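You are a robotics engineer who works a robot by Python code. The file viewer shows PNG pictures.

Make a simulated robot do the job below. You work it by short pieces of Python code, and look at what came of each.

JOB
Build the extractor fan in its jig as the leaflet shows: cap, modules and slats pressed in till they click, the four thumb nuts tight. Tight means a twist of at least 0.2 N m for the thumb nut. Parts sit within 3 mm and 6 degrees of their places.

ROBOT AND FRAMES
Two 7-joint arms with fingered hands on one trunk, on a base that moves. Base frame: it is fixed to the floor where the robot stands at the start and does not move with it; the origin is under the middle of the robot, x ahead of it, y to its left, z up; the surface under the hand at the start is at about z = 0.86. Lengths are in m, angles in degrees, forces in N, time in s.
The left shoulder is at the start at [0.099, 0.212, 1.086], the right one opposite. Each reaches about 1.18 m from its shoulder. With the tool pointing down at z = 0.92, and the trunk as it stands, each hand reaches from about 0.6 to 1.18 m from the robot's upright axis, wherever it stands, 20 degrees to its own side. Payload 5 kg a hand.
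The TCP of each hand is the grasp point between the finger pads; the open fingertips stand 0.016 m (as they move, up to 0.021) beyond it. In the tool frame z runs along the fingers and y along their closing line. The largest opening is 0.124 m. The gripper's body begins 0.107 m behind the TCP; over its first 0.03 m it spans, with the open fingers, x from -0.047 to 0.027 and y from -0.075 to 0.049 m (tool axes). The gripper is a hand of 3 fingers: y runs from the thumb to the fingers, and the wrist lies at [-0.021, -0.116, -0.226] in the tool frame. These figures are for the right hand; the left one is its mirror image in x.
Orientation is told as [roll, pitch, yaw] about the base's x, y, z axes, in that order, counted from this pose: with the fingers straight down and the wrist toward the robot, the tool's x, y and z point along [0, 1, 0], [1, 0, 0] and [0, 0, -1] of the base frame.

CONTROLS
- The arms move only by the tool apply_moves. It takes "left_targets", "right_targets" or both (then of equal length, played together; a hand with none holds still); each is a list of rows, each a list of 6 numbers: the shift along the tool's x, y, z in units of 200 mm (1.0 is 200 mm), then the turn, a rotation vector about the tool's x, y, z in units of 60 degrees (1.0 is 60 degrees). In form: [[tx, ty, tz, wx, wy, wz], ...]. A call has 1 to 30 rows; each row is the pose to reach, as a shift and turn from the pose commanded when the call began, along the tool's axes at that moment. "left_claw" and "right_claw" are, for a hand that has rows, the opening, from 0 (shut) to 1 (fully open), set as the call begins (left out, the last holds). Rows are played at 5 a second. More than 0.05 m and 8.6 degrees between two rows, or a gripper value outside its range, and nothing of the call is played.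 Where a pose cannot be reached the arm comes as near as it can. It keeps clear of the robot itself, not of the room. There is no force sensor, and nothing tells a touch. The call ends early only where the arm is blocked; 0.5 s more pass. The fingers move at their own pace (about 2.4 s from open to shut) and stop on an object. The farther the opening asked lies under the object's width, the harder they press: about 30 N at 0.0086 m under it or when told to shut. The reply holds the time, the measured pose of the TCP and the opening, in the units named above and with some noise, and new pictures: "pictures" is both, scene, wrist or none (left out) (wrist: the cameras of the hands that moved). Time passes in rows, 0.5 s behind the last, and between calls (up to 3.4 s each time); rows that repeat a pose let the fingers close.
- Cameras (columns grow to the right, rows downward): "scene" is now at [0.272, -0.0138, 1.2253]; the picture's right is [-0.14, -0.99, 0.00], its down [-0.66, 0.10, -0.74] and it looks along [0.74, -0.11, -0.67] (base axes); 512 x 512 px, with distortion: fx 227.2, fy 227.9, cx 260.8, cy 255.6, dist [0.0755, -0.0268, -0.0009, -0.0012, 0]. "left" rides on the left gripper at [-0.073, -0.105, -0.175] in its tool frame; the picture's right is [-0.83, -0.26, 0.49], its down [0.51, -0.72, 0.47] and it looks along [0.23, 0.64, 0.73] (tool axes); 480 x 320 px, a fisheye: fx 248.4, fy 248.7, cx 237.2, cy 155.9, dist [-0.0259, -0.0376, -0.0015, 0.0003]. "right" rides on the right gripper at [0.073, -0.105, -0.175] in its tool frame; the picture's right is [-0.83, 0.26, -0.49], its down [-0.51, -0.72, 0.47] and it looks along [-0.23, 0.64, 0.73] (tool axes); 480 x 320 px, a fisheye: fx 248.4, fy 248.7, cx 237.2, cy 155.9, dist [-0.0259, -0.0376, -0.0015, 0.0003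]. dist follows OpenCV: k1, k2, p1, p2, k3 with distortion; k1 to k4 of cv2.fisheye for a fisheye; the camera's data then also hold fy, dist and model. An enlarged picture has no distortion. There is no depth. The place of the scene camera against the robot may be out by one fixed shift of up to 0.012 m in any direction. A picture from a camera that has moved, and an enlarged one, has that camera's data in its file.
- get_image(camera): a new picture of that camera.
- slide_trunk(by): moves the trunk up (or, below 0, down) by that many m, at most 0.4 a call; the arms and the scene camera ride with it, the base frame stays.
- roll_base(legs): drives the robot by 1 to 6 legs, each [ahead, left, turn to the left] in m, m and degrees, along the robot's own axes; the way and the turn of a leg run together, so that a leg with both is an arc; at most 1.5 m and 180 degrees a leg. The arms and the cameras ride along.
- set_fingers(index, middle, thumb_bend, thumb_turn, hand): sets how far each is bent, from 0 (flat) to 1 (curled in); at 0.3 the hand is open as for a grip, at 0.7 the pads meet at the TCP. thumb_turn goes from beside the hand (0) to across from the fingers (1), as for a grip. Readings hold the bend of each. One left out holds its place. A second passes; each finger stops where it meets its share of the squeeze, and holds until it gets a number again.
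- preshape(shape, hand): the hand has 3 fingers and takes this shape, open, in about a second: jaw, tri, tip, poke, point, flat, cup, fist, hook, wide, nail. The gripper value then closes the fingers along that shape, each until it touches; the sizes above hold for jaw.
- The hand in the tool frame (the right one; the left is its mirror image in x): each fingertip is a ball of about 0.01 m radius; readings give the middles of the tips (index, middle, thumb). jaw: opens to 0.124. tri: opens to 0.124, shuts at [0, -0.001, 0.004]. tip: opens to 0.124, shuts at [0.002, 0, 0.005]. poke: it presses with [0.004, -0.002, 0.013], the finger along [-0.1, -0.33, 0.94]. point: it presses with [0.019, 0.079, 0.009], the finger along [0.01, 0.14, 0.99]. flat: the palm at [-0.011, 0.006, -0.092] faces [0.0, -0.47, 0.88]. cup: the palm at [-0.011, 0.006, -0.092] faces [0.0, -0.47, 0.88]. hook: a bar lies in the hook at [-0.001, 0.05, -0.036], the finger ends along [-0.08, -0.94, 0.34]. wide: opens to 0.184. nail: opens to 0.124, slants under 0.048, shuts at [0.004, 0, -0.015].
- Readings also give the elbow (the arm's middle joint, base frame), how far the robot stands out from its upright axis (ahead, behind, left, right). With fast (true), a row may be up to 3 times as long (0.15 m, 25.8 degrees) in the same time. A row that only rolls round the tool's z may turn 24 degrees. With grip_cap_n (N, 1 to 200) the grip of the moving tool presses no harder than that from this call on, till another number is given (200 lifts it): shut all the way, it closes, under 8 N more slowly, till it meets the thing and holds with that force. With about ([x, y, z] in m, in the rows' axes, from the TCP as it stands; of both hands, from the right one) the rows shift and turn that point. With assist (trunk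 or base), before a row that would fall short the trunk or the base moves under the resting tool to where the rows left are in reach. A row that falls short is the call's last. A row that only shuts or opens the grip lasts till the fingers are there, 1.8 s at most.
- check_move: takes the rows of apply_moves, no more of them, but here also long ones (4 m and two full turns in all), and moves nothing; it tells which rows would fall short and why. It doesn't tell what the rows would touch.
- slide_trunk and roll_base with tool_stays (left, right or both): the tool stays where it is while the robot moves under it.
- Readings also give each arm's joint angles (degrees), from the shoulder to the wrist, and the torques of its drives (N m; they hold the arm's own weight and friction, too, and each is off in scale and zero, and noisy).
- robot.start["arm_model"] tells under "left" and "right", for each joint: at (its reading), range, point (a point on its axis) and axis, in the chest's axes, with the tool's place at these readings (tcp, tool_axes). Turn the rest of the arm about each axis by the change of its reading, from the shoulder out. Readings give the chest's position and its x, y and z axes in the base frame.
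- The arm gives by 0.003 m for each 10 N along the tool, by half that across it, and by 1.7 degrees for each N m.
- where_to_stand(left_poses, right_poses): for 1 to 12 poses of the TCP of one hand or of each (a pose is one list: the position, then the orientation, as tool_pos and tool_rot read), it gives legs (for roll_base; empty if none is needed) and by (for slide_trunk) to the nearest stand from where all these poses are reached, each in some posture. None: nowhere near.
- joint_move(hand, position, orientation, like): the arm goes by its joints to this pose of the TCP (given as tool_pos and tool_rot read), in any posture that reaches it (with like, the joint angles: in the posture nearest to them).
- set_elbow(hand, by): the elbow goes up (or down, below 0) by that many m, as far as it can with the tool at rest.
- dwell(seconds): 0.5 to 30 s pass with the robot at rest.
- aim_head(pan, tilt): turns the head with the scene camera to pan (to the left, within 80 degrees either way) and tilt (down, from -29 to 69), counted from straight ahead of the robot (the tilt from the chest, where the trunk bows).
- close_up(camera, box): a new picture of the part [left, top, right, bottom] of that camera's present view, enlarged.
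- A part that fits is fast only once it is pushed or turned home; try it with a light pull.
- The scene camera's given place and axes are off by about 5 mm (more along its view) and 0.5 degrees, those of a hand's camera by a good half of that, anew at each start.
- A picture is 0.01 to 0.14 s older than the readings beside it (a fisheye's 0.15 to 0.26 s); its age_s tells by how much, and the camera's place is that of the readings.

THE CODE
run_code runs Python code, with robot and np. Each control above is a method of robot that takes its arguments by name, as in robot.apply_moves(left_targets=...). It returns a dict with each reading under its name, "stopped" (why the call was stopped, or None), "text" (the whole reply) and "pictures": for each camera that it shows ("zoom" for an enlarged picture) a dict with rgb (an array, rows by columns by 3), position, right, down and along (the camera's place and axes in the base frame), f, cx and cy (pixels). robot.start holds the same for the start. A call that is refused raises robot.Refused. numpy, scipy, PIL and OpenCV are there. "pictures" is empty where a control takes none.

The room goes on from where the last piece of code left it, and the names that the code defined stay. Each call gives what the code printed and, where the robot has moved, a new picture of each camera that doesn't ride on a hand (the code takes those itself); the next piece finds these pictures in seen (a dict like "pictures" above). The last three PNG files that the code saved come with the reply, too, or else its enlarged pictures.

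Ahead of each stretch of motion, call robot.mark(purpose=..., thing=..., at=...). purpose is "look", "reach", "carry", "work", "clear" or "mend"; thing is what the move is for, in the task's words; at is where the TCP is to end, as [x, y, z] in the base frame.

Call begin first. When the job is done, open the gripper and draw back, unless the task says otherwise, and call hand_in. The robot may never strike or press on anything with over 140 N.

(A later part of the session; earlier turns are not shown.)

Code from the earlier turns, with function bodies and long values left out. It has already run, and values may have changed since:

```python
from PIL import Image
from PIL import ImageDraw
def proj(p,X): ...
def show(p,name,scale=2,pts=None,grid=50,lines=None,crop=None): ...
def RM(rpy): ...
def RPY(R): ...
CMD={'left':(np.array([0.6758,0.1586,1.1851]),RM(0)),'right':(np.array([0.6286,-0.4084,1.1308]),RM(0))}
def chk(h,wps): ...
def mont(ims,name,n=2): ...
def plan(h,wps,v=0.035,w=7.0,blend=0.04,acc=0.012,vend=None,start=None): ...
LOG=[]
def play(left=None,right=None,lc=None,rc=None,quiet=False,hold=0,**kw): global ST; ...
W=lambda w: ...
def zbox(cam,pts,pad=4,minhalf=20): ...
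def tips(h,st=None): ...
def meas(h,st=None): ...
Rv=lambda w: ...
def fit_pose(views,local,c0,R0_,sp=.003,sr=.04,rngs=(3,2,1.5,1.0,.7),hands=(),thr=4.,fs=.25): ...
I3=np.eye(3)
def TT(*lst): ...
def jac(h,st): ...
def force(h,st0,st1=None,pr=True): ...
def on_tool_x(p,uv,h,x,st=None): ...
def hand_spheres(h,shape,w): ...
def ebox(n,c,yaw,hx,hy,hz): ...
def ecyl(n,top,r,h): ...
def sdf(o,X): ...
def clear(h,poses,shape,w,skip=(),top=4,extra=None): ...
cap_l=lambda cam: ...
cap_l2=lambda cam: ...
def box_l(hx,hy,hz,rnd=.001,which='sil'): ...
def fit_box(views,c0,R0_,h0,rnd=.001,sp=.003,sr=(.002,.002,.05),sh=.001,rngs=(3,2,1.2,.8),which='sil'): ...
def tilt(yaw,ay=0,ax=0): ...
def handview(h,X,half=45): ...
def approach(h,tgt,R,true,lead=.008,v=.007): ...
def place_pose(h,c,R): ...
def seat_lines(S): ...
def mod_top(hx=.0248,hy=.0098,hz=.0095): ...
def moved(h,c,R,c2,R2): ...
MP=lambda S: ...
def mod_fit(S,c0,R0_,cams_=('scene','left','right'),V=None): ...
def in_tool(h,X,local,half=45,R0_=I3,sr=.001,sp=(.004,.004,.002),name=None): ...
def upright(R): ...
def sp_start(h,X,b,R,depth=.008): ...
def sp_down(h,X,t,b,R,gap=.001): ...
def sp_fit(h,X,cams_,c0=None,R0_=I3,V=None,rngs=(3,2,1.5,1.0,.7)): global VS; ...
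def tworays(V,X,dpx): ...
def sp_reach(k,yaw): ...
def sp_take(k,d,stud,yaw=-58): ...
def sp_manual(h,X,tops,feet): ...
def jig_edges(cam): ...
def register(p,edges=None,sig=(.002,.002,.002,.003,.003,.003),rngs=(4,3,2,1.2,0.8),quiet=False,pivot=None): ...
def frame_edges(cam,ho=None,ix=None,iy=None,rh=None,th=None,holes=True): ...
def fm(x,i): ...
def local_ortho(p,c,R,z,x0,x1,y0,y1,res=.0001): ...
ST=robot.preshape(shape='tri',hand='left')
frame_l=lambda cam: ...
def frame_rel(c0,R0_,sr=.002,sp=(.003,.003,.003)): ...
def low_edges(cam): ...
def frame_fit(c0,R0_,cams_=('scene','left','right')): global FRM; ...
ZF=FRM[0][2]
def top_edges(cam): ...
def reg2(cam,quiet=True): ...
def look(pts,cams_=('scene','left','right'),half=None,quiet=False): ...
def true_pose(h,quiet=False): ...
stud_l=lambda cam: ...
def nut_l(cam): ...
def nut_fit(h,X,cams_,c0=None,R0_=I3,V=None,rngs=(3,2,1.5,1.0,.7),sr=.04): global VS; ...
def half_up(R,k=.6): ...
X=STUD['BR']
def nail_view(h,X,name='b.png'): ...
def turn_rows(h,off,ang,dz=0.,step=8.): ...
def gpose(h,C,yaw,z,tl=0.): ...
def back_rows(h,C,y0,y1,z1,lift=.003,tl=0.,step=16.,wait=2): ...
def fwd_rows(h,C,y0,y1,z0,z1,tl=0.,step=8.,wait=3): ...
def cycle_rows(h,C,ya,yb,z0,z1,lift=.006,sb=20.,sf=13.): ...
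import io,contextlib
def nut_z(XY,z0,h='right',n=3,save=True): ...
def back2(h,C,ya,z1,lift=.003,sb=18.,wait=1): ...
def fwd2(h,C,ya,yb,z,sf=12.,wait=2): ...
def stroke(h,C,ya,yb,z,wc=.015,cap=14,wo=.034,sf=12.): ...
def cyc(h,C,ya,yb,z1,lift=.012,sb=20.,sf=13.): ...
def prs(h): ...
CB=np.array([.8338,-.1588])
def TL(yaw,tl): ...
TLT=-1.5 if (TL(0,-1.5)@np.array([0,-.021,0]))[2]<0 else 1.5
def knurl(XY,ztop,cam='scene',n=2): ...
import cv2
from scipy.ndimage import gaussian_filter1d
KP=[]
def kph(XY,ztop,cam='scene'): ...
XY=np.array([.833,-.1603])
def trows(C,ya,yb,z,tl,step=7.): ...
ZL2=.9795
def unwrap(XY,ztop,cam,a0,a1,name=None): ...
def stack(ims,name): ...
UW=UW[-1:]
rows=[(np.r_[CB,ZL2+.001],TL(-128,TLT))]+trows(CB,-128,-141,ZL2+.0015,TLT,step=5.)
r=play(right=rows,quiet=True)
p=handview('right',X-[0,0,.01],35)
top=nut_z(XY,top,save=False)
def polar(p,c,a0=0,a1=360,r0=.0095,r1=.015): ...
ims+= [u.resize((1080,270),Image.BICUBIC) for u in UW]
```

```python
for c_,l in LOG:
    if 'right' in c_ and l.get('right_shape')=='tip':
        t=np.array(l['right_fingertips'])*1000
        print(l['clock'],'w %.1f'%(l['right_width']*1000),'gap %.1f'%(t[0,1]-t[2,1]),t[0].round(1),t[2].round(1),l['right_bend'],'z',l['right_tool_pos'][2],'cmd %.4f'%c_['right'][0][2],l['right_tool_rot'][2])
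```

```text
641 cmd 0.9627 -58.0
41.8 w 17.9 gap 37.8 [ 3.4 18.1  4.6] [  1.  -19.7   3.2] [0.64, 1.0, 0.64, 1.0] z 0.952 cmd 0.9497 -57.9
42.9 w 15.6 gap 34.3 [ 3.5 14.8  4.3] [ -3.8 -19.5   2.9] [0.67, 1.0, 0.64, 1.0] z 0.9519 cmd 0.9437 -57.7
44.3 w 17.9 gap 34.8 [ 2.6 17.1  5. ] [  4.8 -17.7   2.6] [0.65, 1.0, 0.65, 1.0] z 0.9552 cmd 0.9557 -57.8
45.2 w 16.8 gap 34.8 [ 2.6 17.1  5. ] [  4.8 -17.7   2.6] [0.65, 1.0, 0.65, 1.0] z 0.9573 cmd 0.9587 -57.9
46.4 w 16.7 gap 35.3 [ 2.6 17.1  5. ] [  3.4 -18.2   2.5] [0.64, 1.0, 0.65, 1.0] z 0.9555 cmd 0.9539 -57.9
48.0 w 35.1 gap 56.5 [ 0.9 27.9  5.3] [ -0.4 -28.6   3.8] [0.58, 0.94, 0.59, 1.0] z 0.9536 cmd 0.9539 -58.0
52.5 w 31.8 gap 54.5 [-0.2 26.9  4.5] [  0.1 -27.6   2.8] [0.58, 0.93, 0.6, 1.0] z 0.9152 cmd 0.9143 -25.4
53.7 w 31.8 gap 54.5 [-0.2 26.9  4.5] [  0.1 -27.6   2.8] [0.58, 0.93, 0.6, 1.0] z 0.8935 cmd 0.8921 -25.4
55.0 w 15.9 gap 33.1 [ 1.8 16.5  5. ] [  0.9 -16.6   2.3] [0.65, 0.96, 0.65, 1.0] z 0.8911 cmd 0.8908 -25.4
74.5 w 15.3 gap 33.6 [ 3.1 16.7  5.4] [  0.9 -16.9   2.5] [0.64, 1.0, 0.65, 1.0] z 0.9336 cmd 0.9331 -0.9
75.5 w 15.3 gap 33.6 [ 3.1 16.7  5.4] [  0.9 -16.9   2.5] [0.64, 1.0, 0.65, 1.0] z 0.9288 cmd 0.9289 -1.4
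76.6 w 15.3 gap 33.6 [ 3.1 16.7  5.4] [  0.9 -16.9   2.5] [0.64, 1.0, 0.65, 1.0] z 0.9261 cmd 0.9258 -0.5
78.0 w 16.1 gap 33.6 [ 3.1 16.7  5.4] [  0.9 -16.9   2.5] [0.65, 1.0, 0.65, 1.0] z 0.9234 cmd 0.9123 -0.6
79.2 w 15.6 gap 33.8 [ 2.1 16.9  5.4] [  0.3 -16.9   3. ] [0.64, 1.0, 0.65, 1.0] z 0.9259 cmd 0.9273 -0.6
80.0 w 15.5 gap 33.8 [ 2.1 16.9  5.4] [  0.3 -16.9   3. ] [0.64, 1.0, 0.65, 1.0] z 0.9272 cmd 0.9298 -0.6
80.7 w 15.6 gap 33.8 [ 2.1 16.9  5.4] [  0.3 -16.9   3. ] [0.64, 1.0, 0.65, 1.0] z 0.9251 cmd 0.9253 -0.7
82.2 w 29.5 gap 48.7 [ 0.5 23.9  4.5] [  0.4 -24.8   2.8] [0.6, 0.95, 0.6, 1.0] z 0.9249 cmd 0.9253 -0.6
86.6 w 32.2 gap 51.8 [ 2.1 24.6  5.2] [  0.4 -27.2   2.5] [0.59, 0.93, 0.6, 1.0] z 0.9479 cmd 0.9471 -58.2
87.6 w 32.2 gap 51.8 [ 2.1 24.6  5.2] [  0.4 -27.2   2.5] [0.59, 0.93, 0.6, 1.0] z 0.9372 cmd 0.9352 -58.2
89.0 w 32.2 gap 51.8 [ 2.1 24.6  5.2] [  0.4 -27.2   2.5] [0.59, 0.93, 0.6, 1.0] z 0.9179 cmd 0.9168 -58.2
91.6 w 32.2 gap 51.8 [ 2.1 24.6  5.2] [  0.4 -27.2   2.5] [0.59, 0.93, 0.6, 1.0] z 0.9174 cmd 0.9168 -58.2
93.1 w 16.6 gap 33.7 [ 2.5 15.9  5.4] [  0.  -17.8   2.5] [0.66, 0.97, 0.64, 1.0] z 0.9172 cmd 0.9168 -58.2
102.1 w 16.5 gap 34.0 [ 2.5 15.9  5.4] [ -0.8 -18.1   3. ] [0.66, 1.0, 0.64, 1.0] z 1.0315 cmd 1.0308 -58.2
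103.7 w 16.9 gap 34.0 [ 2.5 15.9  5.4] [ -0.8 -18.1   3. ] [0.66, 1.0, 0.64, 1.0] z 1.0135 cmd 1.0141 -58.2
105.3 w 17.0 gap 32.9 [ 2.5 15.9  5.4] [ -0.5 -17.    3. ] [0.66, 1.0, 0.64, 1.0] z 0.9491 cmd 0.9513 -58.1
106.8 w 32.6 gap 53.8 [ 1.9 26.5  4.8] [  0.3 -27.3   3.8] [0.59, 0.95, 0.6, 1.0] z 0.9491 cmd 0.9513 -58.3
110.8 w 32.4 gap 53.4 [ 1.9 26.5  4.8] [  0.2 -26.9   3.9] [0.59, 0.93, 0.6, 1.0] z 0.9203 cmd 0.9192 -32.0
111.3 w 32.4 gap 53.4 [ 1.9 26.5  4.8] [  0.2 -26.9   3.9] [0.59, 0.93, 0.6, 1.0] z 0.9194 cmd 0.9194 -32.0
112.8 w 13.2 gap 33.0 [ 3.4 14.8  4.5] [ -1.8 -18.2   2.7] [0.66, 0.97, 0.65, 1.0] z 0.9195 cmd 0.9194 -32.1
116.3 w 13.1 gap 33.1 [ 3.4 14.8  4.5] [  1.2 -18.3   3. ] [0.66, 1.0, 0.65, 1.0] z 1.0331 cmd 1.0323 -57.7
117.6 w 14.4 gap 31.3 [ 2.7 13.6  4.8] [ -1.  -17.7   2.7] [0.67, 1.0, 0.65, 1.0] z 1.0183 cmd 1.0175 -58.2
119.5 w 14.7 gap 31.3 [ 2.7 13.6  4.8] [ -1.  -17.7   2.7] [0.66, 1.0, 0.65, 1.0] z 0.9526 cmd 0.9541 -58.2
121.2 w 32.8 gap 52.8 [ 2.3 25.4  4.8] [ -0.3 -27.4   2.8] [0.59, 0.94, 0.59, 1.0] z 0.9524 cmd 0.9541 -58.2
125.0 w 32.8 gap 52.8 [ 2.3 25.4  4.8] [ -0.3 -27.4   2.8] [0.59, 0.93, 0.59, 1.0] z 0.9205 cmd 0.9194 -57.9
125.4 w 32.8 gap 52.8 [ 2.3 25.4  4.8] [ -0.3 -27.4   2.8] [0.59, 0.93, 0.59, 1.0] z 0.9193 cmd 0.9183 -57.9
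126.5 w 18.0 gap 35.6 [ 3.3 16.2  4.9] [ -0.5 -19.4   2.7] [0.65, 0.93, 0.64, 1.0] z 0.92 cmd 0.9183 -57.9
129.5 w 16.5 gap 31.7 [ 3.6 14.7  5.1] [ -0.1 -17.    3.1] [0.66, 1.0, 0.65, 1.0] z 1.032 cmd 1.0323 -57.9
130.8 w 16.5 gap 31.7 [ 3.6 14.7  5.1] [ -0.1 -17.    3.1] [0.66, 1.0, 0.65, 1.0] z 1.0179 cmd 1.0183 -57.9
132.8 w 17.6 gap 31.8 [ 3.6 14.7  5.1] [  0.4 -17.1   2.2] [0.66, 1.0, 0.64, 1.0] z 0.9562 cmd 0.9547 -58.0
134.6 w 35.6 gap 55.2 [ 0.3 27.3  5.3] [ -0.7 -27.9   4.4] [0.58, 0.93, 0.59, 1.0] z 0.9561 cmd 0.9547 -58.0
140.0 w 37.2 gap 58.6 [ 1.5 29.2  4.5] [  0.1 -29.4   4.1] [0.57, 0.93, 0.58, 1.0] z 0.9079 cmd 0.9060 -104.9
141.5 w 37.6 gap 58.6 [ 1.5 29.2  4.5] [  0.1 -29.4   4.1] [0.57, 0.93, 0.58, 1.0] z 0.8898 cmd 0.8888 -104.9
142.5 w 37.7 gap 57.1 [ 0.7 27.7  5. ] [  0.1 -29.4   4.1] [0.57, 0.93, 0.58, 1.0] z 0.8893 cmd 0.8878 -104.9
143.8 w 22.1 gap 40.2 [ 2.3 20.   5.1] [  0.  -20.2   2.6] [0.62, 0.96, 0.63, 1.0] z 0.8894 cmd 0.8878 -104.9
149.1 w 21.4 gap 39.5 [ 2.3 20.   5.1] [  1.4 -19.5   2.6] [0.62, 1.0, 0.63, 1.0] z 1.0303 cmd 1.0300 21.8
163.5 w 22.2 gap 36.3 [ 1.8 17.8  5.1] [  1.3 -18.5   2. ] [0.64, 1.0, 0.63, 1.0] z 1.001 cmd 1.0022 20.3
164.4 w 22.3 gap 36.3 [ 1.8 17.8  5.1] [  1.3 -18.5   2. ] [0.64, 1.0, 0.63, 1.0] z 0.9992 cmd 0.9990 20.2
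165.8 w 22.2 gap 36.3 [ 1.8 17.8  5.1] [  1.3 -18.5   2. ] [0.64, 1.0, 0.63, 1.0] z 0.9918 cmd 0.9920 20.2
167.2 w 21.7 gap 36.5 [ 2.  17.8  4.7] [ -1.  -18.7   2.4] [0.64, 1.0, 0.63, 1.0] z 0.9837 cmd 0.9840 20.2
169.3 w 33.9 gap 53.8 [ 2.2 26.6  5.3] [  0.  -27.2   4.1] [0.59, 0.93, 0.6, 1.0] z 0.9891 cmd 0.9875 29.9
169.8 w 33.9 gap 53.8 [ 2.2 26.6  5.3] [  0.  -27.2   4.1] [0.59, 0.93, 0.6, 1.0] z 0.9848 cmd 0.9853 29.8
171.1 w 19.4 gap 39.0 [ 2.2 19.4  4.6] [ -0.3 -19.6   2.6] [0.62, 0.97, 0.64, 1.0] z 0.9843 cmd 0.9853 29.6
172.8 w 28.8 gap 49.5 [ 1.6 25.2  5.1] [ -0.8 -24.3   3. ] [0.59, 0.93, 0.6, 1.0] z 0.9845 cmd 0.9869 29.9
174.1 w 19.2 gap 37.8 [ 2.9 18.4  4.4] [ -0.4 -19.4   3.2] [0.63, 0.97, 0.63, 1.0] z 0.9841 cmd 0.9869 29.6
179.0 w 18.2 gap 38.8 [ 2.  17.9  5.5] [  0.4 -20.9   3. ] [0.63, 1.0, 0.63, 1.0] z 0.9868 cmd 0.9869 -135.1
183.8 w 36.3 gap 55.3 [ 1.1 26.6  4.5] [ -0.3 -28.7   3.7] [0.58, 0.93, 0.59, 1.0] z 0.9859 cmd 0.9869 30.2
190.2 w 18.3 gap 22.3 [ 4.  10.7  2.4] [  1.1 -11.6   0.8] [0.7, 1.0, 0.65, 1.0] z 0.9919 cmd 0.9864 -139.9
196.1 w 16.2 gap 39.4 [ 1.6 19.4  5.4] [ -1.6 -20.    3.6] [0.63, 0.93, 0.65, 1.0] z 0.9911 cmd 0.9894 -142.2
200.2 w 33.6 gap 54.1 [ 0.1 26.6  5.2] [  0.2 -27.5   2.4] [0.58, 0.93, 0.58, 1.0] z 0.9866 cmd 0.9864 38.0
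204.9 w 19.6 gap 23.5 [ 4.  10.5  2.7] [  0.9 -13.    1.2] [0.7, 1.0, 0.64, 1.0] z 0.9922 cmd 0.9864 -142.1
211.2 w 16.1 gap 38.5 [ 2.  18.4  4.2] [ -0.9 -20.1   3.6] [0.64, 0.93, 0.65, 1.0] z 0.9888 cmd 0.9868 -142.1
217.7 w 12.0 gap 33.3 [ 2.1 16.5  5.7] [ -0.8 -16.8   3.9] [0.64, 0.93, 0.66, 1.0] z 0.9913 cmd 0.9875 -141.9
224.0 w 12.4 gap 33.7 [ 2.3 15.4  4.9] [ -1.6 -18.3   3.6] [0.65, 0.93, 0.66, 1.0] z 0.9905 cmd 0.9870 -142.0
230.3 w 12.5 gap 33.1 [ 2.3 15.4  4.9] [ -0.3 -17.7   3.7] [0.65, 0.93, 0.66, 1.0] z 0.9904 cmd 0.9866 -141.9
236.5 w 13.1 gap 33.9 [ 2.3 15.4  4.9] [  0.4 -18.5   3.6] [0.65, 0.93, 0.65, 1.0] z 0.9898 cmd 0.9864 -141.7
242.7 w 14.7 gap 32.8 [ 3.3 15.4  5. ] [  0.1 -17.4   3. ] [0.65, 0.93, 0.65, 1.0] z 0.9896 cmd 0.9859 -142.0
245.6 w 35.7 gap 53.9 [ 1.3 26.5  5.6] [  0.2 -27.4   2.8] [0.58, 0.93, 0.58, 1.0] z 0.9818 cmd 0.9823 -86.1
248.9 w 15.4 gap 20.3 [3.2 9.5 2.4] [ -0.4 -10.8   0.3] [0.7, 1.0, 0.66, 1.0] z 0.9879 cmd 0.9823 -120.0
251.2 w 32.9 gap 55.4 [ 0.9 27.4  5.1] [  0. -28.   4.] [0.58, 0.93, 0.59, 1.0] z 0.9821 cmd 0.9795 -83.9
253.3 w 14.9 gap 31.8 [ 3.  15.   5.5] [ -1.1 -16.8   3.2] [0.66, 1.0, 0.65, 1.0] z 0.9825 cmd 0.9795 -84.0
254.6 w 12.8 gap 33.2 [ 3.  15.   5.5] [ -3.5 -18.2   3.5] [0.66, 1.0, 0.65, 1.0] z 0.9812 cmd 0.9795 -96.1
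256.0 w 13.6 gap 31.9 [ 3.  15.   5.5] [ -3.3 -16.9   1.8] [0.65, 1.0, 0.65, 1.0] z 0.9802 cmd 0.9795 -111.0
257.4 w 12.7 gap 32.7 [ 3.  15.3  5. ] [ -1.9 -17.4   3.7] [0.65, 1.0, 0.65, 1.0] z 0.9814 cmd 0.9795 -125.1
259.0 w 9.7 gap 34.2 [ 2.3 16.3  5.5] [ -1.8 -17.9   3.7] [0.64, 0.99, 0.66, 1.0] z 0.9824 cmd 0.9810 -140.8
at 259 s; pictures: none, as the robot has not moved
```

```python
L={l['clock']:l for c_,l in LOG}
for k in (179.0,190.2,196.1,204.9,211.2,217.7,224.0,230.3,236.5,242.7,245.6,248.9,251.2,253.3,254.6,256.0,257.4,259.0):
    print(k,L[k]['right_joint angles'],L[k]['right_joint torques'])
for k in (217.7,224.0,230.3,236.5,242.7): force('right',L[k],L[259.0])
T=[]
for i in range(12):
    r=robot.get_image(camera='right'); 
    if i==0: print(r.keys())
    if 'right_joint torques' in r: T.append(r['right_joint torques']+list(np.array(r['right_fingertips'])[[0,2]].ravel()*1000))
if T: print(np.mean(T,0).round(2),np.std(T,0).round(2), r['clock'])
```

```text
179.0 [152.6, 14.2, -126.4, 63.0, -59.0, 115.0, -8.9] [43.66, -1.28, 10.7, -8.57, 0.42, 1.71, 0.05]
190.2 [152.4, 13.7, -127.0, 61.2, -56.2, 115.6, -5.1] [36.61, -0.97, 6.61, -6.53, 0.74, 0.66, 0.11]
196.1 [152.0, 12.8, -128.8, 59.6, -54.0, 115.3, -4.4] [42.91, -1.15, 8.56, -8.8, 0.01, 1.19, 0.34]
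204.9 [152.3, 13.1, -128.1, 59.7, -54.4, 116.0, -4.4] [39.07, -2.71, 8.23, -6.88, 0.71, 0.02, -0.02]
211.2 [152.2, 12.7, -129.0, 59.1, -53.9, 115.6, -5.0] [41.08, -2.88, 8.33, -7.37, 0.68, 0.91, 0.13]
217.7 [152.5, 12.6, -129.1, 59.2, -53.7, 115.7, -5.2] [40.04, -1.8, 8.02, -7.67, 0.39, 0.34, 0.12]
224.0 [151.8, 12.9, -128.4, 59.3, -54.3, 115.6, -4.7] [40.11, -2.01, 7.44, -7.49, 0.37, 0.56, 0.11]
230.3 [152.5, 12.9, -128.5, 59.4, -54.0, 115.8, -4.9] [39.46, -3.02, 8.78, -7.52, 0.7, 0.43, -0.01]
236.5 [152.1, 13.0, -128.2, 59.8, -54.5, 115.4, -4.6] [39.36, -2.71, 8.41, -8.07, 0.53, 0.32, 0.13]
242.7 [152.1, 13.0, -128.4, 59.6, -54.2, 115.5, -4.5] [40.01, -2.38, 8.89, -7.63, 0.76, 0.41, 0.03]
245.6 [157.6, 19.7, -125.3, 83.4, -82.8, 101.3, -43.4] [41.09, -1.77, 11.77, -8.53, -0.74, 1.02, 0.31]
248.9 [153.0, 15.0, -124.7, 68.0, -68.1, 113.9, -20.3] [37.09, -1.64, 8.83, -7.2, 0.24, -0.12, 0.19]
251.2 [156.8, 20.7, -124.0, 84.7, -85.0, 101.3, -44.3] [39.61, -1.24, 12.15, -8.36, -0.71, 1.02, 0.29]
253.3 [156.9, 20.7, -124.0, 84.6, -84.9, 101.3, -44.3] [38.89, -1.82, 11.39, -7.4, -0.46, 0.76, 0.24]
254.6 [155.5, 18.3, -124.6, 79.1, -79.2, 105.6, -36.7] [39.22, -2.6, 10.63, -7.7, -0.1, 0.93, 0.23]
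256.0 [153.2, 16.2, -124.3, 72.2, -72.7, 111.0, -26.5] [39.91, -2.65, 10.69, -7.06, 0.53, 0.6, 0.21]
257.4 [151.7, 14.4, -125.0, 65.5, -65.6, 114.5, -16.7] [40.84, -1.82, 9.87, -7.4, 0.34, 0.68, 0.1]
259.0 [152.1, 11.4, -131.2, 59.1, -53.1, 115.2, -6.7] [44.87, 1.21, 7.95, -10.93, -0.65, 1.4, 0.34]
force on hand [-1.1  3.6 -7. ] resid [-0.44  0.59  0.09 -0.86  0.07  0.01 -0.05]
force on hand [-1.9  3.  -7.1] resid [-0.66  1.11  0.42 -0.88  0.09 -0.   -0.03]
force on hand [-2.   4.9 -6.8] resid [ 0.16  0.98 -0.1  -0.59  0.14 -0.04  0.01]
force on hand [-1.2  4.3 -7. ] resid [ 0.26  1.08 -0.01 -0.34  0.08 -0.03 -0.09]
force on hand [-1.9  5.  -6.5] resid [-0.1   0.32 -0.11 -0.58  0.06 -0.   -0.02]
dict_keys(['stopped', 'text', 'taken', 'pictures'])
at 259 s; pictures: none, as the robot has not moved
```

```python
def nphase(h,XY,ztop,save=None):
    with contextlib.redirect_stdout(io.StringIO()):
        q=look([np.r_[XY,ztop+.006],np.r_[XY,ztop-.016]],(h,),half=25)[0]
        c,R=fit_pose([q],nut_l,np.r_[XY,ztop],I3,sp=np.array([.002,.002,2e-5]),sr=.001,hands=[h],rngs=(4,2.5,1.5,1.0))
    d=np.array(q['position'])-c; a0=np.degrees(np.arctan2(d[1],d[0])); sg=-1 if h=='right' else 1
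    yaw=ST[h+'_tool_rot'][2]; am=yaw-sg*98
    az,rr,im=polar(q,c,am-42,am+42,.0108,.0140); g=gaussian_filter1d(gaussian_filter1d(im.astype(float),3,axis=0),1.5,axis=1)
    G=np.linalg.norm(np.gradient(g,axis=0),axis=2); wgt=np.exp(-.5*((rr-.0124)/.0009)**2)[:,None]*G**2
    re=(wgt*rr[:,None]).sum(0)/wgt.sum(0); hp=re-gaussian_filter1d(re,22,mode='reflect'); f=np.sum(hp*np.hanning(len(hp))*np.exp(16j*np.radians(az)))/np.hanning(len(hp)).sum()*2
    ph=np.degrees(np.angle(f))/16%22.5
    print('ridge phase %.1f amp %.2f mm'%(ph,abs(f)*1000),'yaw',yaw,'phase-yaw %.1f'%((ph-yaw)%22.5))
    I=Image.fromarray(np.clip(im*1.3,0,255).astype(np.uint8)).resize((len(az)*4,len(rr)*2),Image.BICUBIC); dd=ImageDraw.Draw(I)
    for k in range(-20,20):
        x=(ph+22.5*k-az[0])*8
        if 0<=x<I.size[0]: dd.line([x,0,x,25],fill=(255,0,255))
    return ph,I
ph,I0=nphase('right',XY,top)
p0,R0_=CMD['right']; p1=p0+[0,0,.003]
ZL3=.9806
rows=[(p1,R0_),(p1,R0_)]+plan('right',[(np.r_[CB,.985],TL(-100,TLT)),(np.r_[CB,.983],TL(-84,TLT)),(np.r_[CB,ZL3],TL(-84,TLT))],w=8.,start=(p1,R0_),blend=0)
r=play(right=rows,rc=W(.033),quiet=True); prs('right'); kph(XY,top)
ph,I1=nphase('right',XY,top); stack([I0,I1],'a.png')
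def zfit(p,XY,z0):
    with contextlib.redirect_stdout(io.StringIO()):
        c,R=fit_pose([p],nut_l,np.r_[XY,z0],I3,sp=np.array([2e-5,.0005,.002]),sr=.001,rngs=(2.5,1.5,1.0,.7))
    return round((c[2]-ZF)*1000,3)
print([zfit(p,XY,top) for p in KP])
mont([show(KP[i],None,1,grid=0) for i in (0,2,-1)],'b.png',n=3)
```

```text
ridge phase 2.1 amp 0.35 mm yaw -140.8 phase-yaw 7.9
t 261.9 err [-1.4 -0.6  2.2] [0.1, -1.8, -83.9] w 0.0308 tips [[1.4, 27.5, 5.2], [0.1, -27.8, 4.7]]
knurl phase16 4.3 (amp 1.8)  phase32 3.1 (amp 6.1)
ridge phase 2.3 amp 0.31 mm yaw -83.9 phase-yaw 18.7
[np.float64(13.811), np.float64(13.672), np.float64(13.797), np.float64(13.854), np.float64(13.621)]
at 262 s; pictures: scene, a.png, b.png
```

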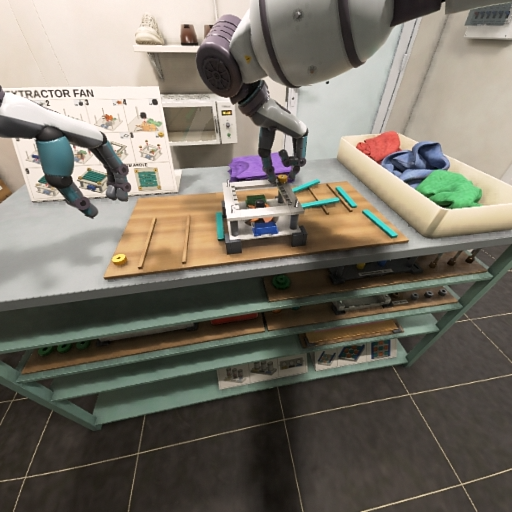

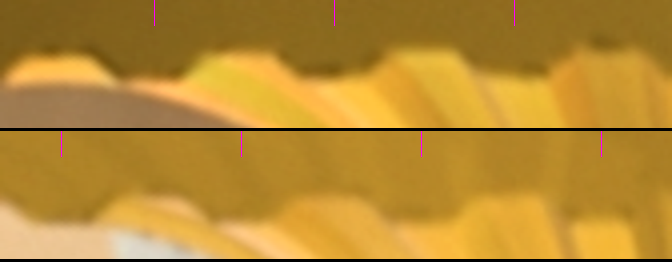

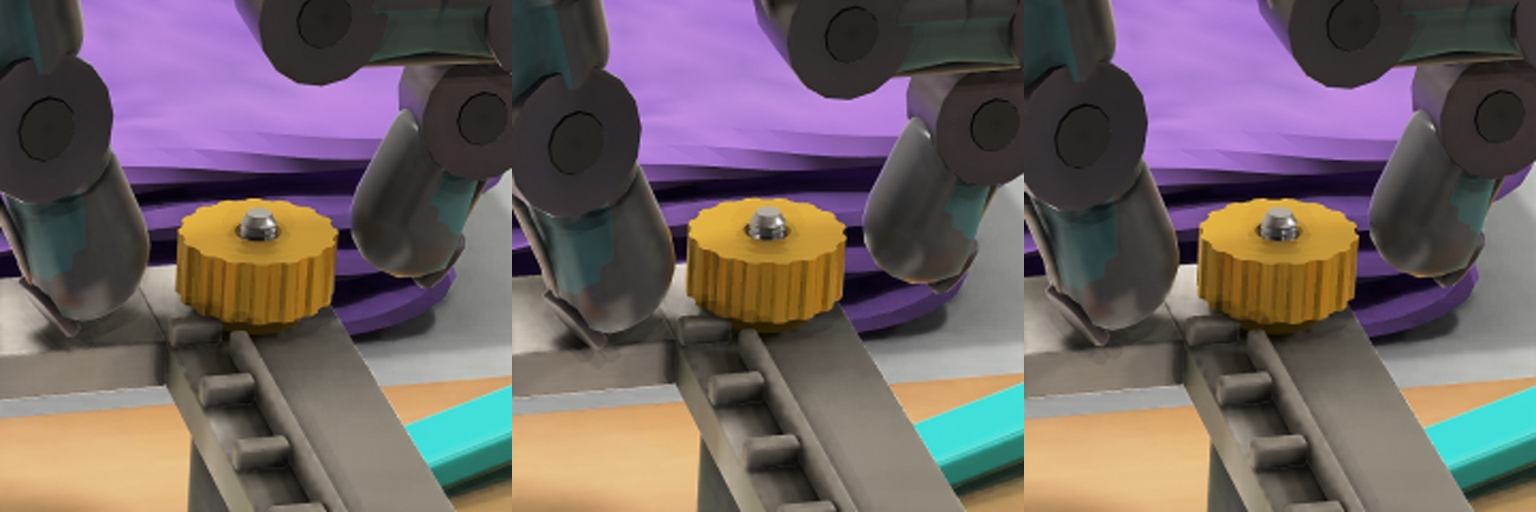

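```python
r=play(right=[CMD['right']]*4+trows(CB,-84,-99,ZL3,TLT,step=7.),rc=W(.010),grip_cap_n=20,quiet=True); prs('right'); ph,I0=nphase('right',XY,top)
ims=[I0]
for ya,yb in ((-99,-119),(-119,-139)):
    r=play(right=trows(CB,ya,yb,ZL3,TLT,step=7.),quiet=True); prs('right'); ph,I0=nphase('right',XY,top); ims.append(I0)
stack(ims,'a.png'); a=nail_view('right',X); top=nut_z(XY,top,save=False)
```

```text
t 264.6 err [ 0.6 -0.6  3.1] [0.1, -1.4, -98.7] w 0.0148 tips [[2.9, 15.6, 5.3], [-4.1, -15.9, 2.0]]
ridge phase 3.7 amp 0.35 mm yaw -98.7 phase-yaw 12.4
t 265.8 err [ 0.7 -2.9  9. ] [0.8, -1.9, -118.8] w 0.0139 tips [[4.3, 11.1, 3.7], [-4.4, -11.6, 0.6]]
ridge phase 22.5 amp 0.28 mm yaw -118.8 phase-yaw 6.3
t 267.1 err [-1.7 -2.3 10.2] [0.4, -1.4, -138.8] w 0.014 tips [[3.4, 10.4, 2.7], [-4.4, -11.6, 0.6]]
ridge phase 17.2 amp 0.32 mm yaw -138.8 phase-yaw 21.0
nut top above frame mm [13.54 13.54 13.53] y -0.1605
at 267 s; pictures: scene, a.png, b.png
```

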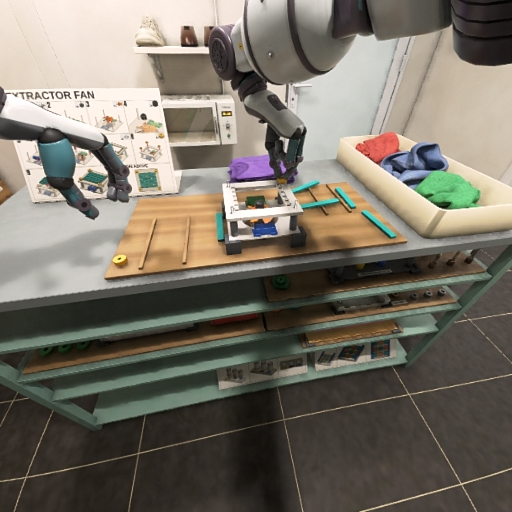

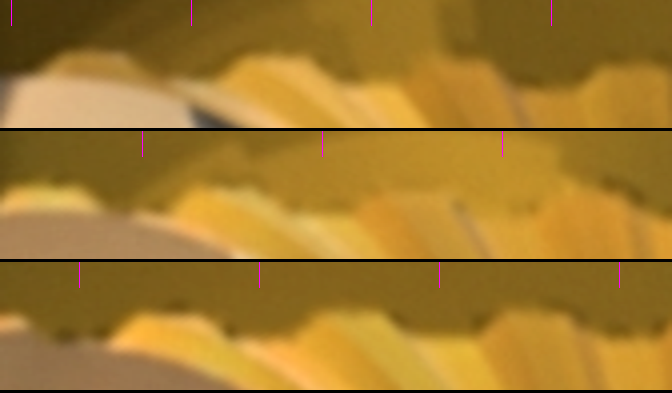

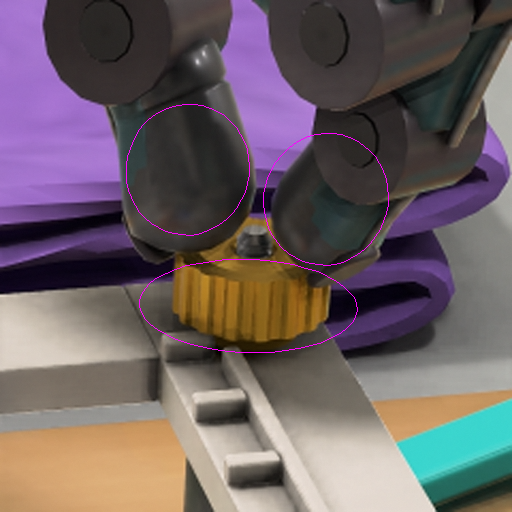

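```python
force('right',L[242.7])
def lean_pose(h,C,yaw,lam,hz,tl=2.):
    """ball centres hz above the frame, either side of the axis at C; body leaned toward tool -x"""
    R=RM(yaw)@Rv(np.radians([tl*lam/48.,0,0]))@Rv(np.radians([0,lam,0])); m=np.array([.001 if h=='right' else -.001,-.001,.004])
    return np.r_[C[0],C[1],ZF+hz]-R@m,R
p,R=lean_pose('right',CB,-90,48,.0112); print(p,R.round(2),RPY(R))
print('tips',((p+np.array([[.0025,.017,.0053],[-.0005,-.018,.003]])@R.T)-[*CB,ZF])*1000)
poses=[lean_pose('right',CB,y,48,.0112) for y in (-84,-100,-120,-140)]
print(clear('right',poses,'tip',.025,top=5))
print(chk('right',[lean_pose('right',CB,-125,12,.024),lean_pose('right',CB,-100,35,.024)]+poses))
```

```text
force on hand [-2.4 -2.2  8.6] resid [ 0.33 -0.06 -0.26  0.01  0.08 -0.03  0.11]
[ 0.8302 -0.1599  0.9776] [[ 0.67  0.    0.74]
 [-0.03 -1.    0.02]
 [ 0.74 -0.03 -0.67]] [ 48.   2. -90.]
tips [[  1.9698 -17.9976  10.8165]
 [ -1.7468  17.0052  11.348 ]]
frameB 0.6 (row 0, [ 0.    -0.026  0.011]); ribs-1 0.9 (row 0, [ 0.    -0.023  0.004]); frameS-1 1.0 (row 3, [0.002 0.023 0.005]); studBR 9.8 (row 2, [0.002 0.023 0.005]); rail-1 10.6 (row 0, [ 0.    -0.023  0.004])
every row is in reach
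right fingertips at the last pose, as now bent (base frame): [[0.826, -0.168, 0.979], [0.792, -0.109, 1.016], [0.837, -0.149, 0.975]]
at 267 s; pictures: scene
```

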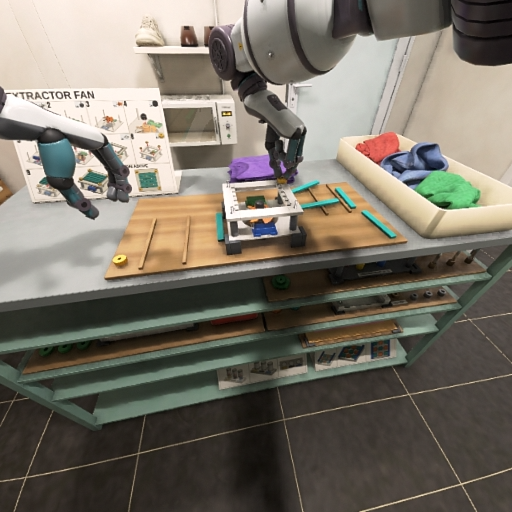

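```python
print(chk('right',[lean_pose('right',CB,-125,12,.024),lean_pose('right',CB,-105,35,.024)]+[lean_pose('right',CB,y,48,.0112) for y in (-102,-120,-140,-155)]))
robot.mark(purpose='work',thing='thumb nut (back right): tighten',at=[.8302,-.16,.9776])
p0,R0_=CMD['right']; p1=p0+[0,0,.011]
wp=[lean_pose('right',CB,-120,22,.024),lean_pose('right',CB,-102,48,.021),lean_pose('right',CB,-102,48,.0125)]
rows=[(p1,R0_)]+plan('right',wp,w=7.5,start=(p1,R0_),blend=0); print(len(rows))
r=play(right=rows,rc=W(.036),hold=1); tp,tR=true_pose('right')
print('tips rel nut axis/frame',((tips('right')[[0,2]]+tp-meas('right')[0]-[*XY,ZF])*1000).round(1))
a=nail_view('right',X,None); b_=show(handview('right',X-[0,0,.01],35),None,1,grid=0); c_=show(zbox('left',[X-[0,0,.005]],minhalf=27),None,1,grid=0); mont([a,b_,c_],'b.png',n=3)
ph,I0=nphase('right',XY,top)
```

```text
every row is in reach
right fingertips at the last pose, as now bent (base frame): [[0.824, -0.165, 0.979], [0.806, -0.1, 1.016], [0.84, -0.15, 0.975]]
12
right pos [ 0.8293 -0.1598  0.9788] rot [48.0, 2.1, -102.1] err mm [-0.7 -0.7 -0.1] deg [ 0.1 -0.  -0.1] w 0.0361 tips [[0.0009, 0.0279, 0.0051], [-0.0118, -0.0046, -0.0576], [-0.0005, -0.029, 0.003]]
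   q [156.5, 23.4, -125.1, 106.3, -110.5, 100.2, 15.2] tq [37.42, -1.64, 12.39, -7.11, -0.98, 1.49, 0.19]
t 269.9 stopped None chest [0.0817, 0.0001, 1.1031]
reg right [ 0.4 -2.4  0.3] [ 0.28 -0.2   0.19] bias 0.55 [(89, 212, 0.17)] [0.11 0.1  0.22]
  true-read mm [ 0.4 -2.5  0.2]
tips rel nut axis/frame [[ -4.8 -30.1  10.7]
 [  4.7  26.   13.2]]
ridge phase 18.1 amp 0.34 mm yaw -102.1 phase-yaw 7.7
at 270 s; pictures: scene, b.png
```

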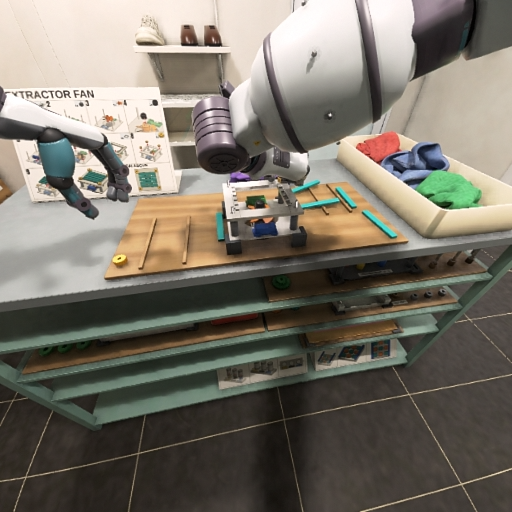

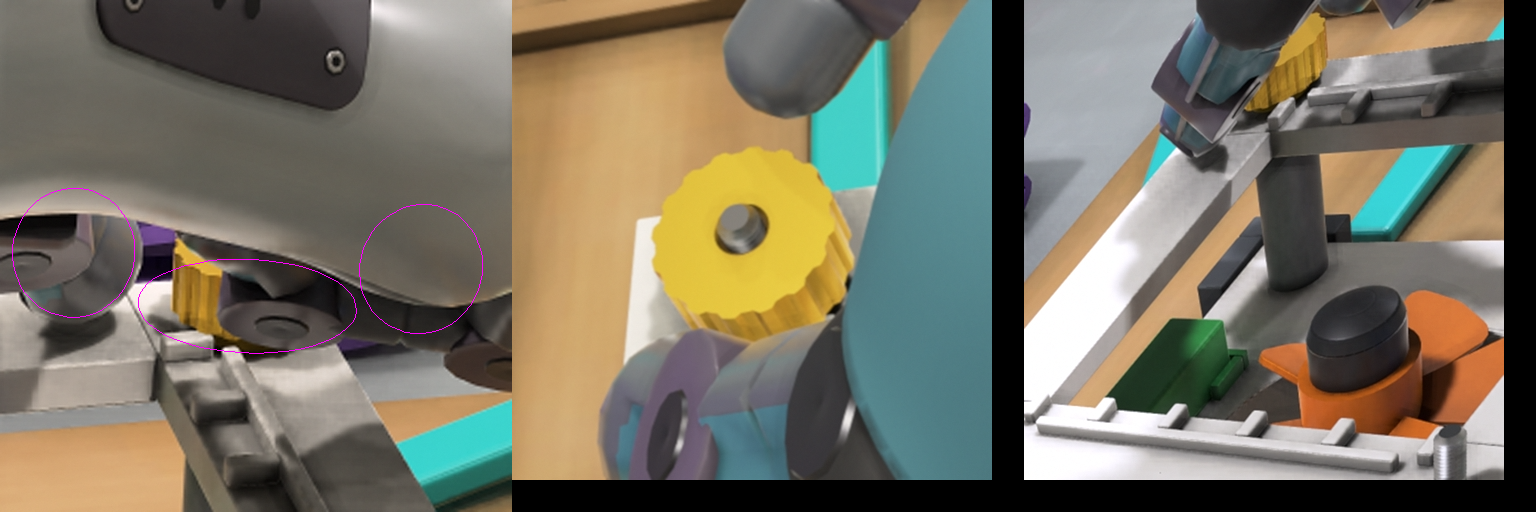

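```python
CL=CB+[0,.0006]; HZ=.0118
def lrows(h,C,ya,yb,hz,lam=48,step=6.):
    n=max(2,int(np.ceil((ya-yb)/step))+1); s=np.r_[0,np.cumsum(np.r_[.5,np.ones(n-2),.5])]; s/=s[-1]
    return [lean_pose(h,C,ya+(yb-ya)*u,lam,hz) for u in s[1:]]
def hv(h,X): return show(handview(h,X-[0,0,.006],30),None,1,grid=0)
r=play(right=[lean_pose('right',CL,-102,48,HZ)]*4,rc=W(.008),grip_cap_n=24,quiet=True); prs('right'); ph,I0=nphase('right',XY,top); st0=ST; ims=[hv('right',X)]
for ya,yb in ((-102,-116),(-116,-130)):
    r=play(right=lrows('right',CL,ya,yb,HZ),quiet=True); prs('right'); ph,I0=nphase('right',XY,top); ims.append(hv('right',X)); force('right',st0)
mont(ims,'a.png',n=3)
a=nail_view('right',X,None); c_=show(zbox('left',[X-[0,0,.005]],minhalf=27),None,1,grid=0); mont([a,c_],'b.png',n=2)
```

```text
t 271.8 err [-1.4 -2.1  8.5] [48.8, 2.1, -102.0] w 0.0129 tips [[3.6, 10.5, 3.7], [-0.1, -10.1, 0.6]]
ridge phase 19.1 amp 0.11 mm yaw -102.0 phase-yaw 8.6
t 273.1 err [-0.8  0.5  8.4] [48.5, 2.5, -115.5] w 0.0121 tips [[3.8, 12.1, 3.9], [-0.7, -8.5, 0.9]]
ridge phase 15.8 amp 0.19 mm yaw -115.5 phase-yaw 18.8
force on hand [ 2.1 -0.5  4.1] resid [ 1.34  0.61  0.14 -0.74  0.13 -0.08 -0.04]
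t 274.4 err [ 1.1 -1.   7.9] [48.5, 2.5, -129.7] w 0.0121 tips [[4.9, 11.8, 3.8], [1.6, -9.9, 0.4]]
ridge phase 7.4 amp 0.13 mm yaw -129.7 phase-yaw 2.1
force on hand [ 4.  -0.8  1.4] resid [ 2.67  1.97  0.66 -1.48  0.3  -0.19 -0.04]
at 274 s; pictures: scene, a.png, b.png
```

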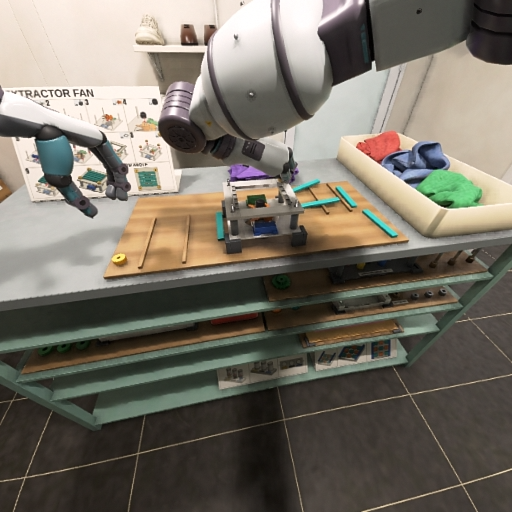

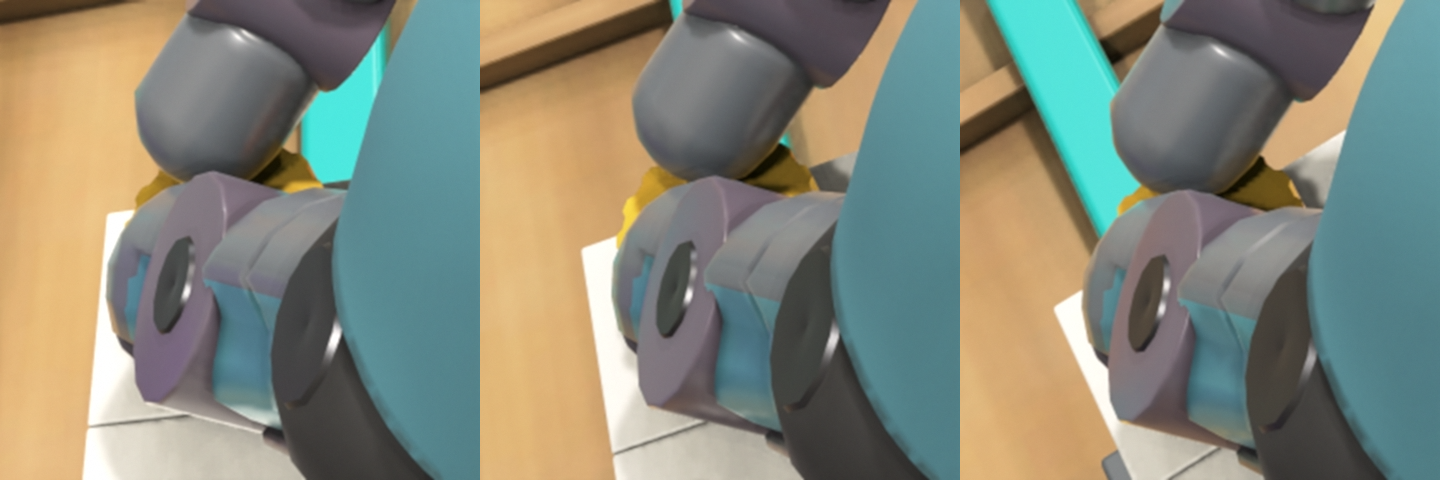

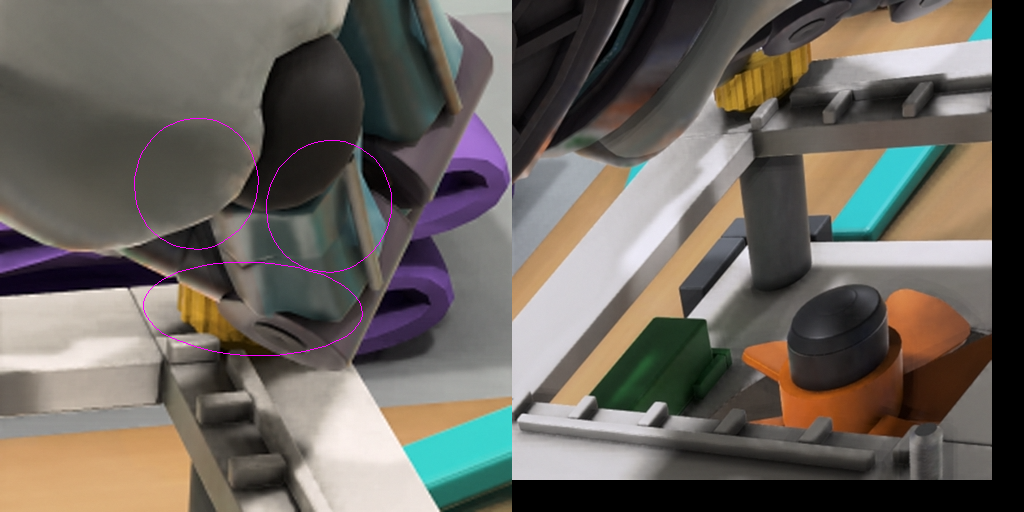

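```python
WR={'right':np.array([-.021,-.116,-.226]),'left':np.array([.021,-.116,-.226])}
def wristM(h,st):
    """moment that the three wrist drives exert, base frame, and the axes"""
    J=jac(h,st); A=J[3:,4:7]; tq=np.array(st[h+'_joint torques'])[4:7]; return A,tq
# free-air states of the right hand in tip/tri shape with little load: fit gravity + offset + friction
rows=[];prev=None
for c_,l in LOG:
    if 'right_joint angles' not in l: continue
    q=np.array(l['right_joint angles'])
    if 'right' in c_ and prev is not None:
        A,tq=wristM('right',l); pos,R=meas('right',l); rows.append((l['clock'],A,tq,R,q[4:]-prev[4:],pos,c_['right'][0]))
    prev=q
print(len(rows))
for t,A,tq,R,dq,pos,cm in rows:
    if t>160:
        M=np.linalg.solve(A.T,tq); r_=R@(np.array([.001,-.001,.008])-WR['right']); rh=r_/np.linalg.norm(r_)
        print(t,'yaw %.0f'%RPY(R)[2],'tq',tq,'dq',dq.round(0),'Mtool',(R.T@M).round(2),'twist %.2f'%(M@rh/abs(rh[2])))
```

```text
95
163.5 yaw 20 tq [-0.24 -0.9   0.29] dq [-9. -2. 20.] Mtool [-0.99  0.31  0.13] twist 0.19
164.4 yaw 20 tq [-0.34 -0.91  0.33] dq [-2. -0.  1.] Mtool [-1.08  0.26  0.22] twist 0.25
165.8 yaw 20 tq [-0.31 -0.84  0.28] dq [-1. -0.  1.] Mtool [-0.99  0.24  0.17] twist 0.20
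167.2 yaw 20 tq [-0.41 -0.69  0.25] dq [-0. -1.  0.] Mtool [-0.94  0.08  0.25] twist 0.20
169.3 yaw 30 tq [-0.06 -1.1   0.4 ] dq [  8.  -2. -15.] Mtool [-1.15  0.33  0.25] twist 0.30
169.8 yaw 30 tq [-0.08 -1.12  0.29] dq [-0. -0.  1.] Mtool [-1.14  0.31  0.12] twist 0.17
171.1 yaw 30 tq [ 0.15 -0.8   0.31] dq [0. 0. 0.] Mtool [-0.75  0.42  0.07] twist 0.21
172.8 yaw 30 tq [ 0.04 -0.91  0.25] dq [ 0.  0. -0.] Mtool [-0.88  0.34  0.05] twist 0.14
174.1 yaw 30 tq [ 0.22 -0.74  0.28] dq [0. 0. 0.] Mtool [-0.65  0.46  0.01] twist 0.17
179.0 yaw -135 tq [0.42 1.71 0.05] dq [ 32.  59. 148.] Mtool [-1.61 -0.57  0.49] twist 0.06
183.8 yaw 30 tq [ 0.   -0.98  0.32] dq [ -30.  -61. -149.] Mtool [-1.    0.32  0.16] twist 0.23
190.2 yaw -140 tq [0.74 0.66 0.11] dq [ 33.  62. 153.] Mtool [-0.58 -0.68  0.65] twist 0.26
196.1 yaw -142 tq [0.01 1.19 0.34] dq [ 2. -0.  1.] Mtool [-1.17 -0.01  0.43] twist 0.32
200.2 yaw 38 tq [ 0.23 -1.04  0.3 ] dq [ -30.  -61. -165.] Mtool [-1.01  0.39  0.08] twist 0.18
204.9 yaw -142 tq [ 0.71  0.02 -0.02] dq [ 29.  62. 165.] Mtool [ 0.04 -0.63  0.45] twist 0.15
211.2 yaw -142 tq [0.68 0.91 0.13] dq [ 0. -0. -1.] Mtool [-0.84 -0.63  0.64] twist 0.25
217.7 yaw -142 tq [0.39 0.34 0.12] dq [ 0.  0. -0.] Mtool [-0.29 -0.34  0.41] twist 0.21
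224.0 yaw -142 tq [0.37 0.56 0.11] dq [-1. -0.  0.] Mtool [-0.52 -0.34  0.39] twist 0.18
230.3 yaw -142 tq [ 0.7   0.43 -0.01] dq [ 0.  0. -0.] Mtool [-0.36 -0.65  0.48] twist 0.12
236.5 yaw -142 tq [0.53 0.32 0.13] dq [-0. -0.  0.] Mtool [-0.27 -0.46  0.51] twist 0.26
242.7 yaw -142 tq [0.76 0.41 0.03] dq [0. 0. 0.] Mtool [-0.34 -0.69  0.56] twist 0.18
245.6 yaw -86 tq [-0.74  1.02  0.31] dq [-29. -14. -39.] Mtool [-1.22  0.03  0.37] twist 0.27
248.9 yaw -120 tq [ 0.24 -0.12  0.19] dq [15. 13. 23.] Mtool [ 0.23 -0.11  0.32] twist 0.29
251.2 yaw -84 tq [-0.71  1.02  0.29] dq [-17. -13. -24.] Mtool [-1.19 -0.01  0.37] twist 0.26
253.3 yaw -84 tq [-0.46  0.76  0.24] dq [0. 0. 0.] Mtool [-0.84 -0.04  0.33] twist 0.24
254.6 yaw -96 tq [-0.1   0.93  0.23] dq [6. 4. 8.] Mtool [-0.77 -0.28  0.5 ] twist 0.29
256.0 yaw -111 tq [0.53 0.6  0.21] dq [ 6.  5. 10.] Mtool [-0.25 -0.55  0.68] twist 0.39
257.4 yaw -125 tq [0.34 0.68 0.1 ] dq [ 7.  4. 10.] Mtool [-0.53 -0.42  0.44] twist 0.19
259.0 yaw -141 tq [-0.65  1.4   0.34] dq [12.  1. 10.] Mtool [-1.45  0.52  0.03] twist 0.15
261.9 yaw -84 tq [-0.78  1.03  0.28] dq [-31. -14. -38.] Mtool [-1.25  0.01  0.34] twist 0.23
264.6 yaw -99 tq [0.   0.62 0.23] dq [6. 6. 9.] Mtool [-0.47 -0.19  0.43] twist 0.30
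265.8 yaw -119 tq [ 2.68 -0.31 -0.31] dq [ 8.  7. 14.] Mtool [ 1.3  -2.18  1.25] twist 0.31
267.1 yaw -139 tq [ 1.25 -1.34 -0.03] dq [15.  2. 13.] Mtool [ 1.52 -0.95  0.68] twist 0.36
269.9 yaw -102 tq [-0.98  1.49  0.19] dq [-56. -15.  23.] Mtool [-1.18  1.17 -0.64] twist -0.28
271.8 yaw -102 tq [ 2.11 -0.44 -0.48] dq [-0.  0. -0.] Mtool [-0.11 -1.97  0.87] twist -0.17
273.1 yaw -115 tq [ 3.32 -0.94 -0.72] dq [8. 8. 6.] Mtool [-0.32 -3.13  1.45] twist -0.19
274.4 yaw -130 tq [ 3.41 -0.43 -0.61] dq [9. 6. 6.] Mtool [-1.24 -2.97  1.47] twist -0.17
at 274 s; pictures: none, as the robot has not moved
```

```python
def twist(h,st=None):
    st=st or ST; A,tq=wristM(h,st); pos,R=meas(h,st); M=np.linalg.solve(A.T,tq)
    r_=R@(np.array([.001 if h=='right' else -.001,-.001,.010])-WR[h]); rh=r_/np.linalg.norm(r_); return M@rh/abs(rh[2])
TLT=-3.
p0,R0_=CMD['right']; p1=p0+[0,0,.012]
wp=[(np.r_[CB,.998],TL(-95,TLT)@Rv(np.radians([0,8,0]))),(np.r_[CB,.997],TL(-86,TLT)),(np.r_[CB,top+.0125],TL(-86,TLT))]
rows=[(p0+[0,0,.007],R0_),(p1,R0_)]+plan('right',wp,w=7.5,start=(p1,R0_),blend=0); print(len(rows))
r=play(right=rows,rc=W(.0085),hold=1,quiet=True); prs('right'); stF=ST; print('twist',round(twist('right'),2))
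ph,I0=nphase('right',XY,top)
a=nail_view('right',X,None); mont([a,hv('right',X)],'b.png',n=2)
```

```text
13
t 277.5 err [ 3.4 -1.6  0.5] [0.4, -3.2, -86.2] w 0.0135 tips [[3.0, 10.6, 3.4], [8.9, -10.9, 1.1]]
twist 0.19
ridge phase 20.2 amp 0.52 mm yaw -86.2 phase-yaw 16.4
at 277 s; pictures: scene, b.png
```

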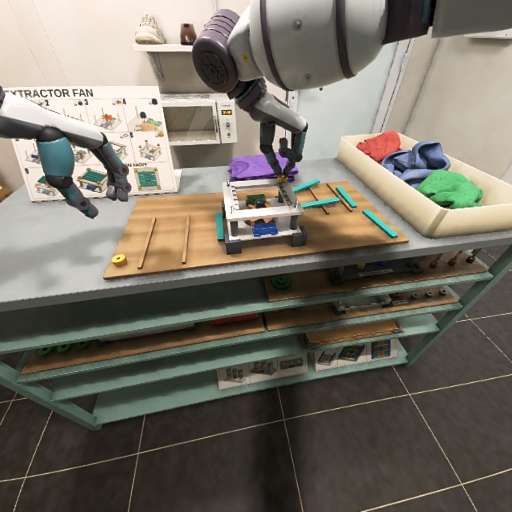

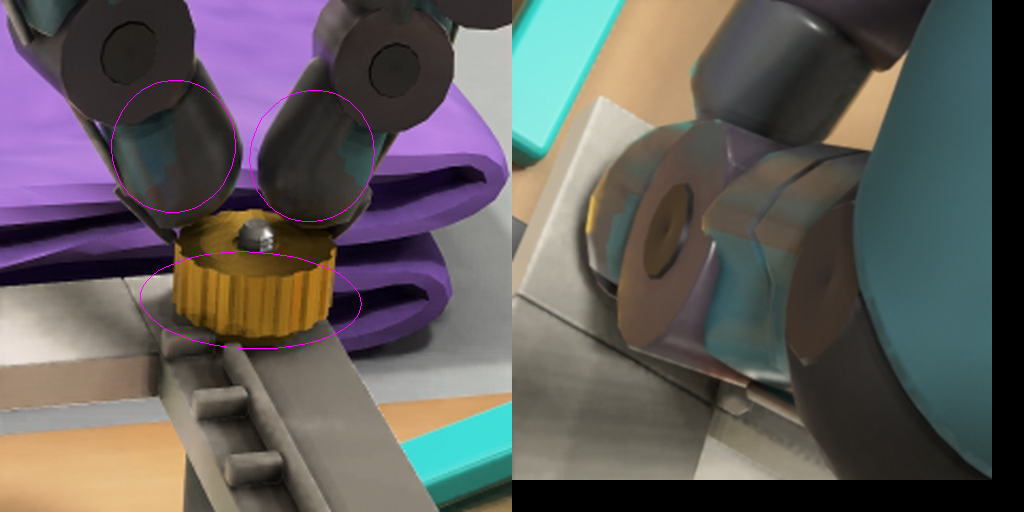

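```python
print(ST['right_joint torques']); force('right',L[261.9])
robot.mark(purpose='mend',thing='thumb nut (back right): free the nails from its rim',at=[*CB,.996])
p0,R0_=CMD['right']
r=play(right=[(p0+[0,0,.002],R0_),(np.r_[CB,.997],R0_),(np.r_[CB,.998],R0_)],rc=W(.014),quiet=True); prs('right'); stF=ST; print('twist',round(twist('right'),2),r['right_joint torques'])
kph(XY,top); print(zfit(KP[-1],XY,top))
ph,I0=nphase('right',XY,top)
a=nail_view('right',X,None); mont([a,hv('right',X)],'b.png',n=2); q=reg2('scene',False)
```

```text
[37.62, -2.68, 12.62, -3.17, 2.1, 2.82, -0.44]
Traceback (most recent call last):
  File "code152", line 1, in <module>
    print(ST['right_joint torques']); force('right',L[261.9])
                                                    ~^^^^^^^
KeyError: 261.9
at 277 s; pictures: none, as the robot has not moved
```

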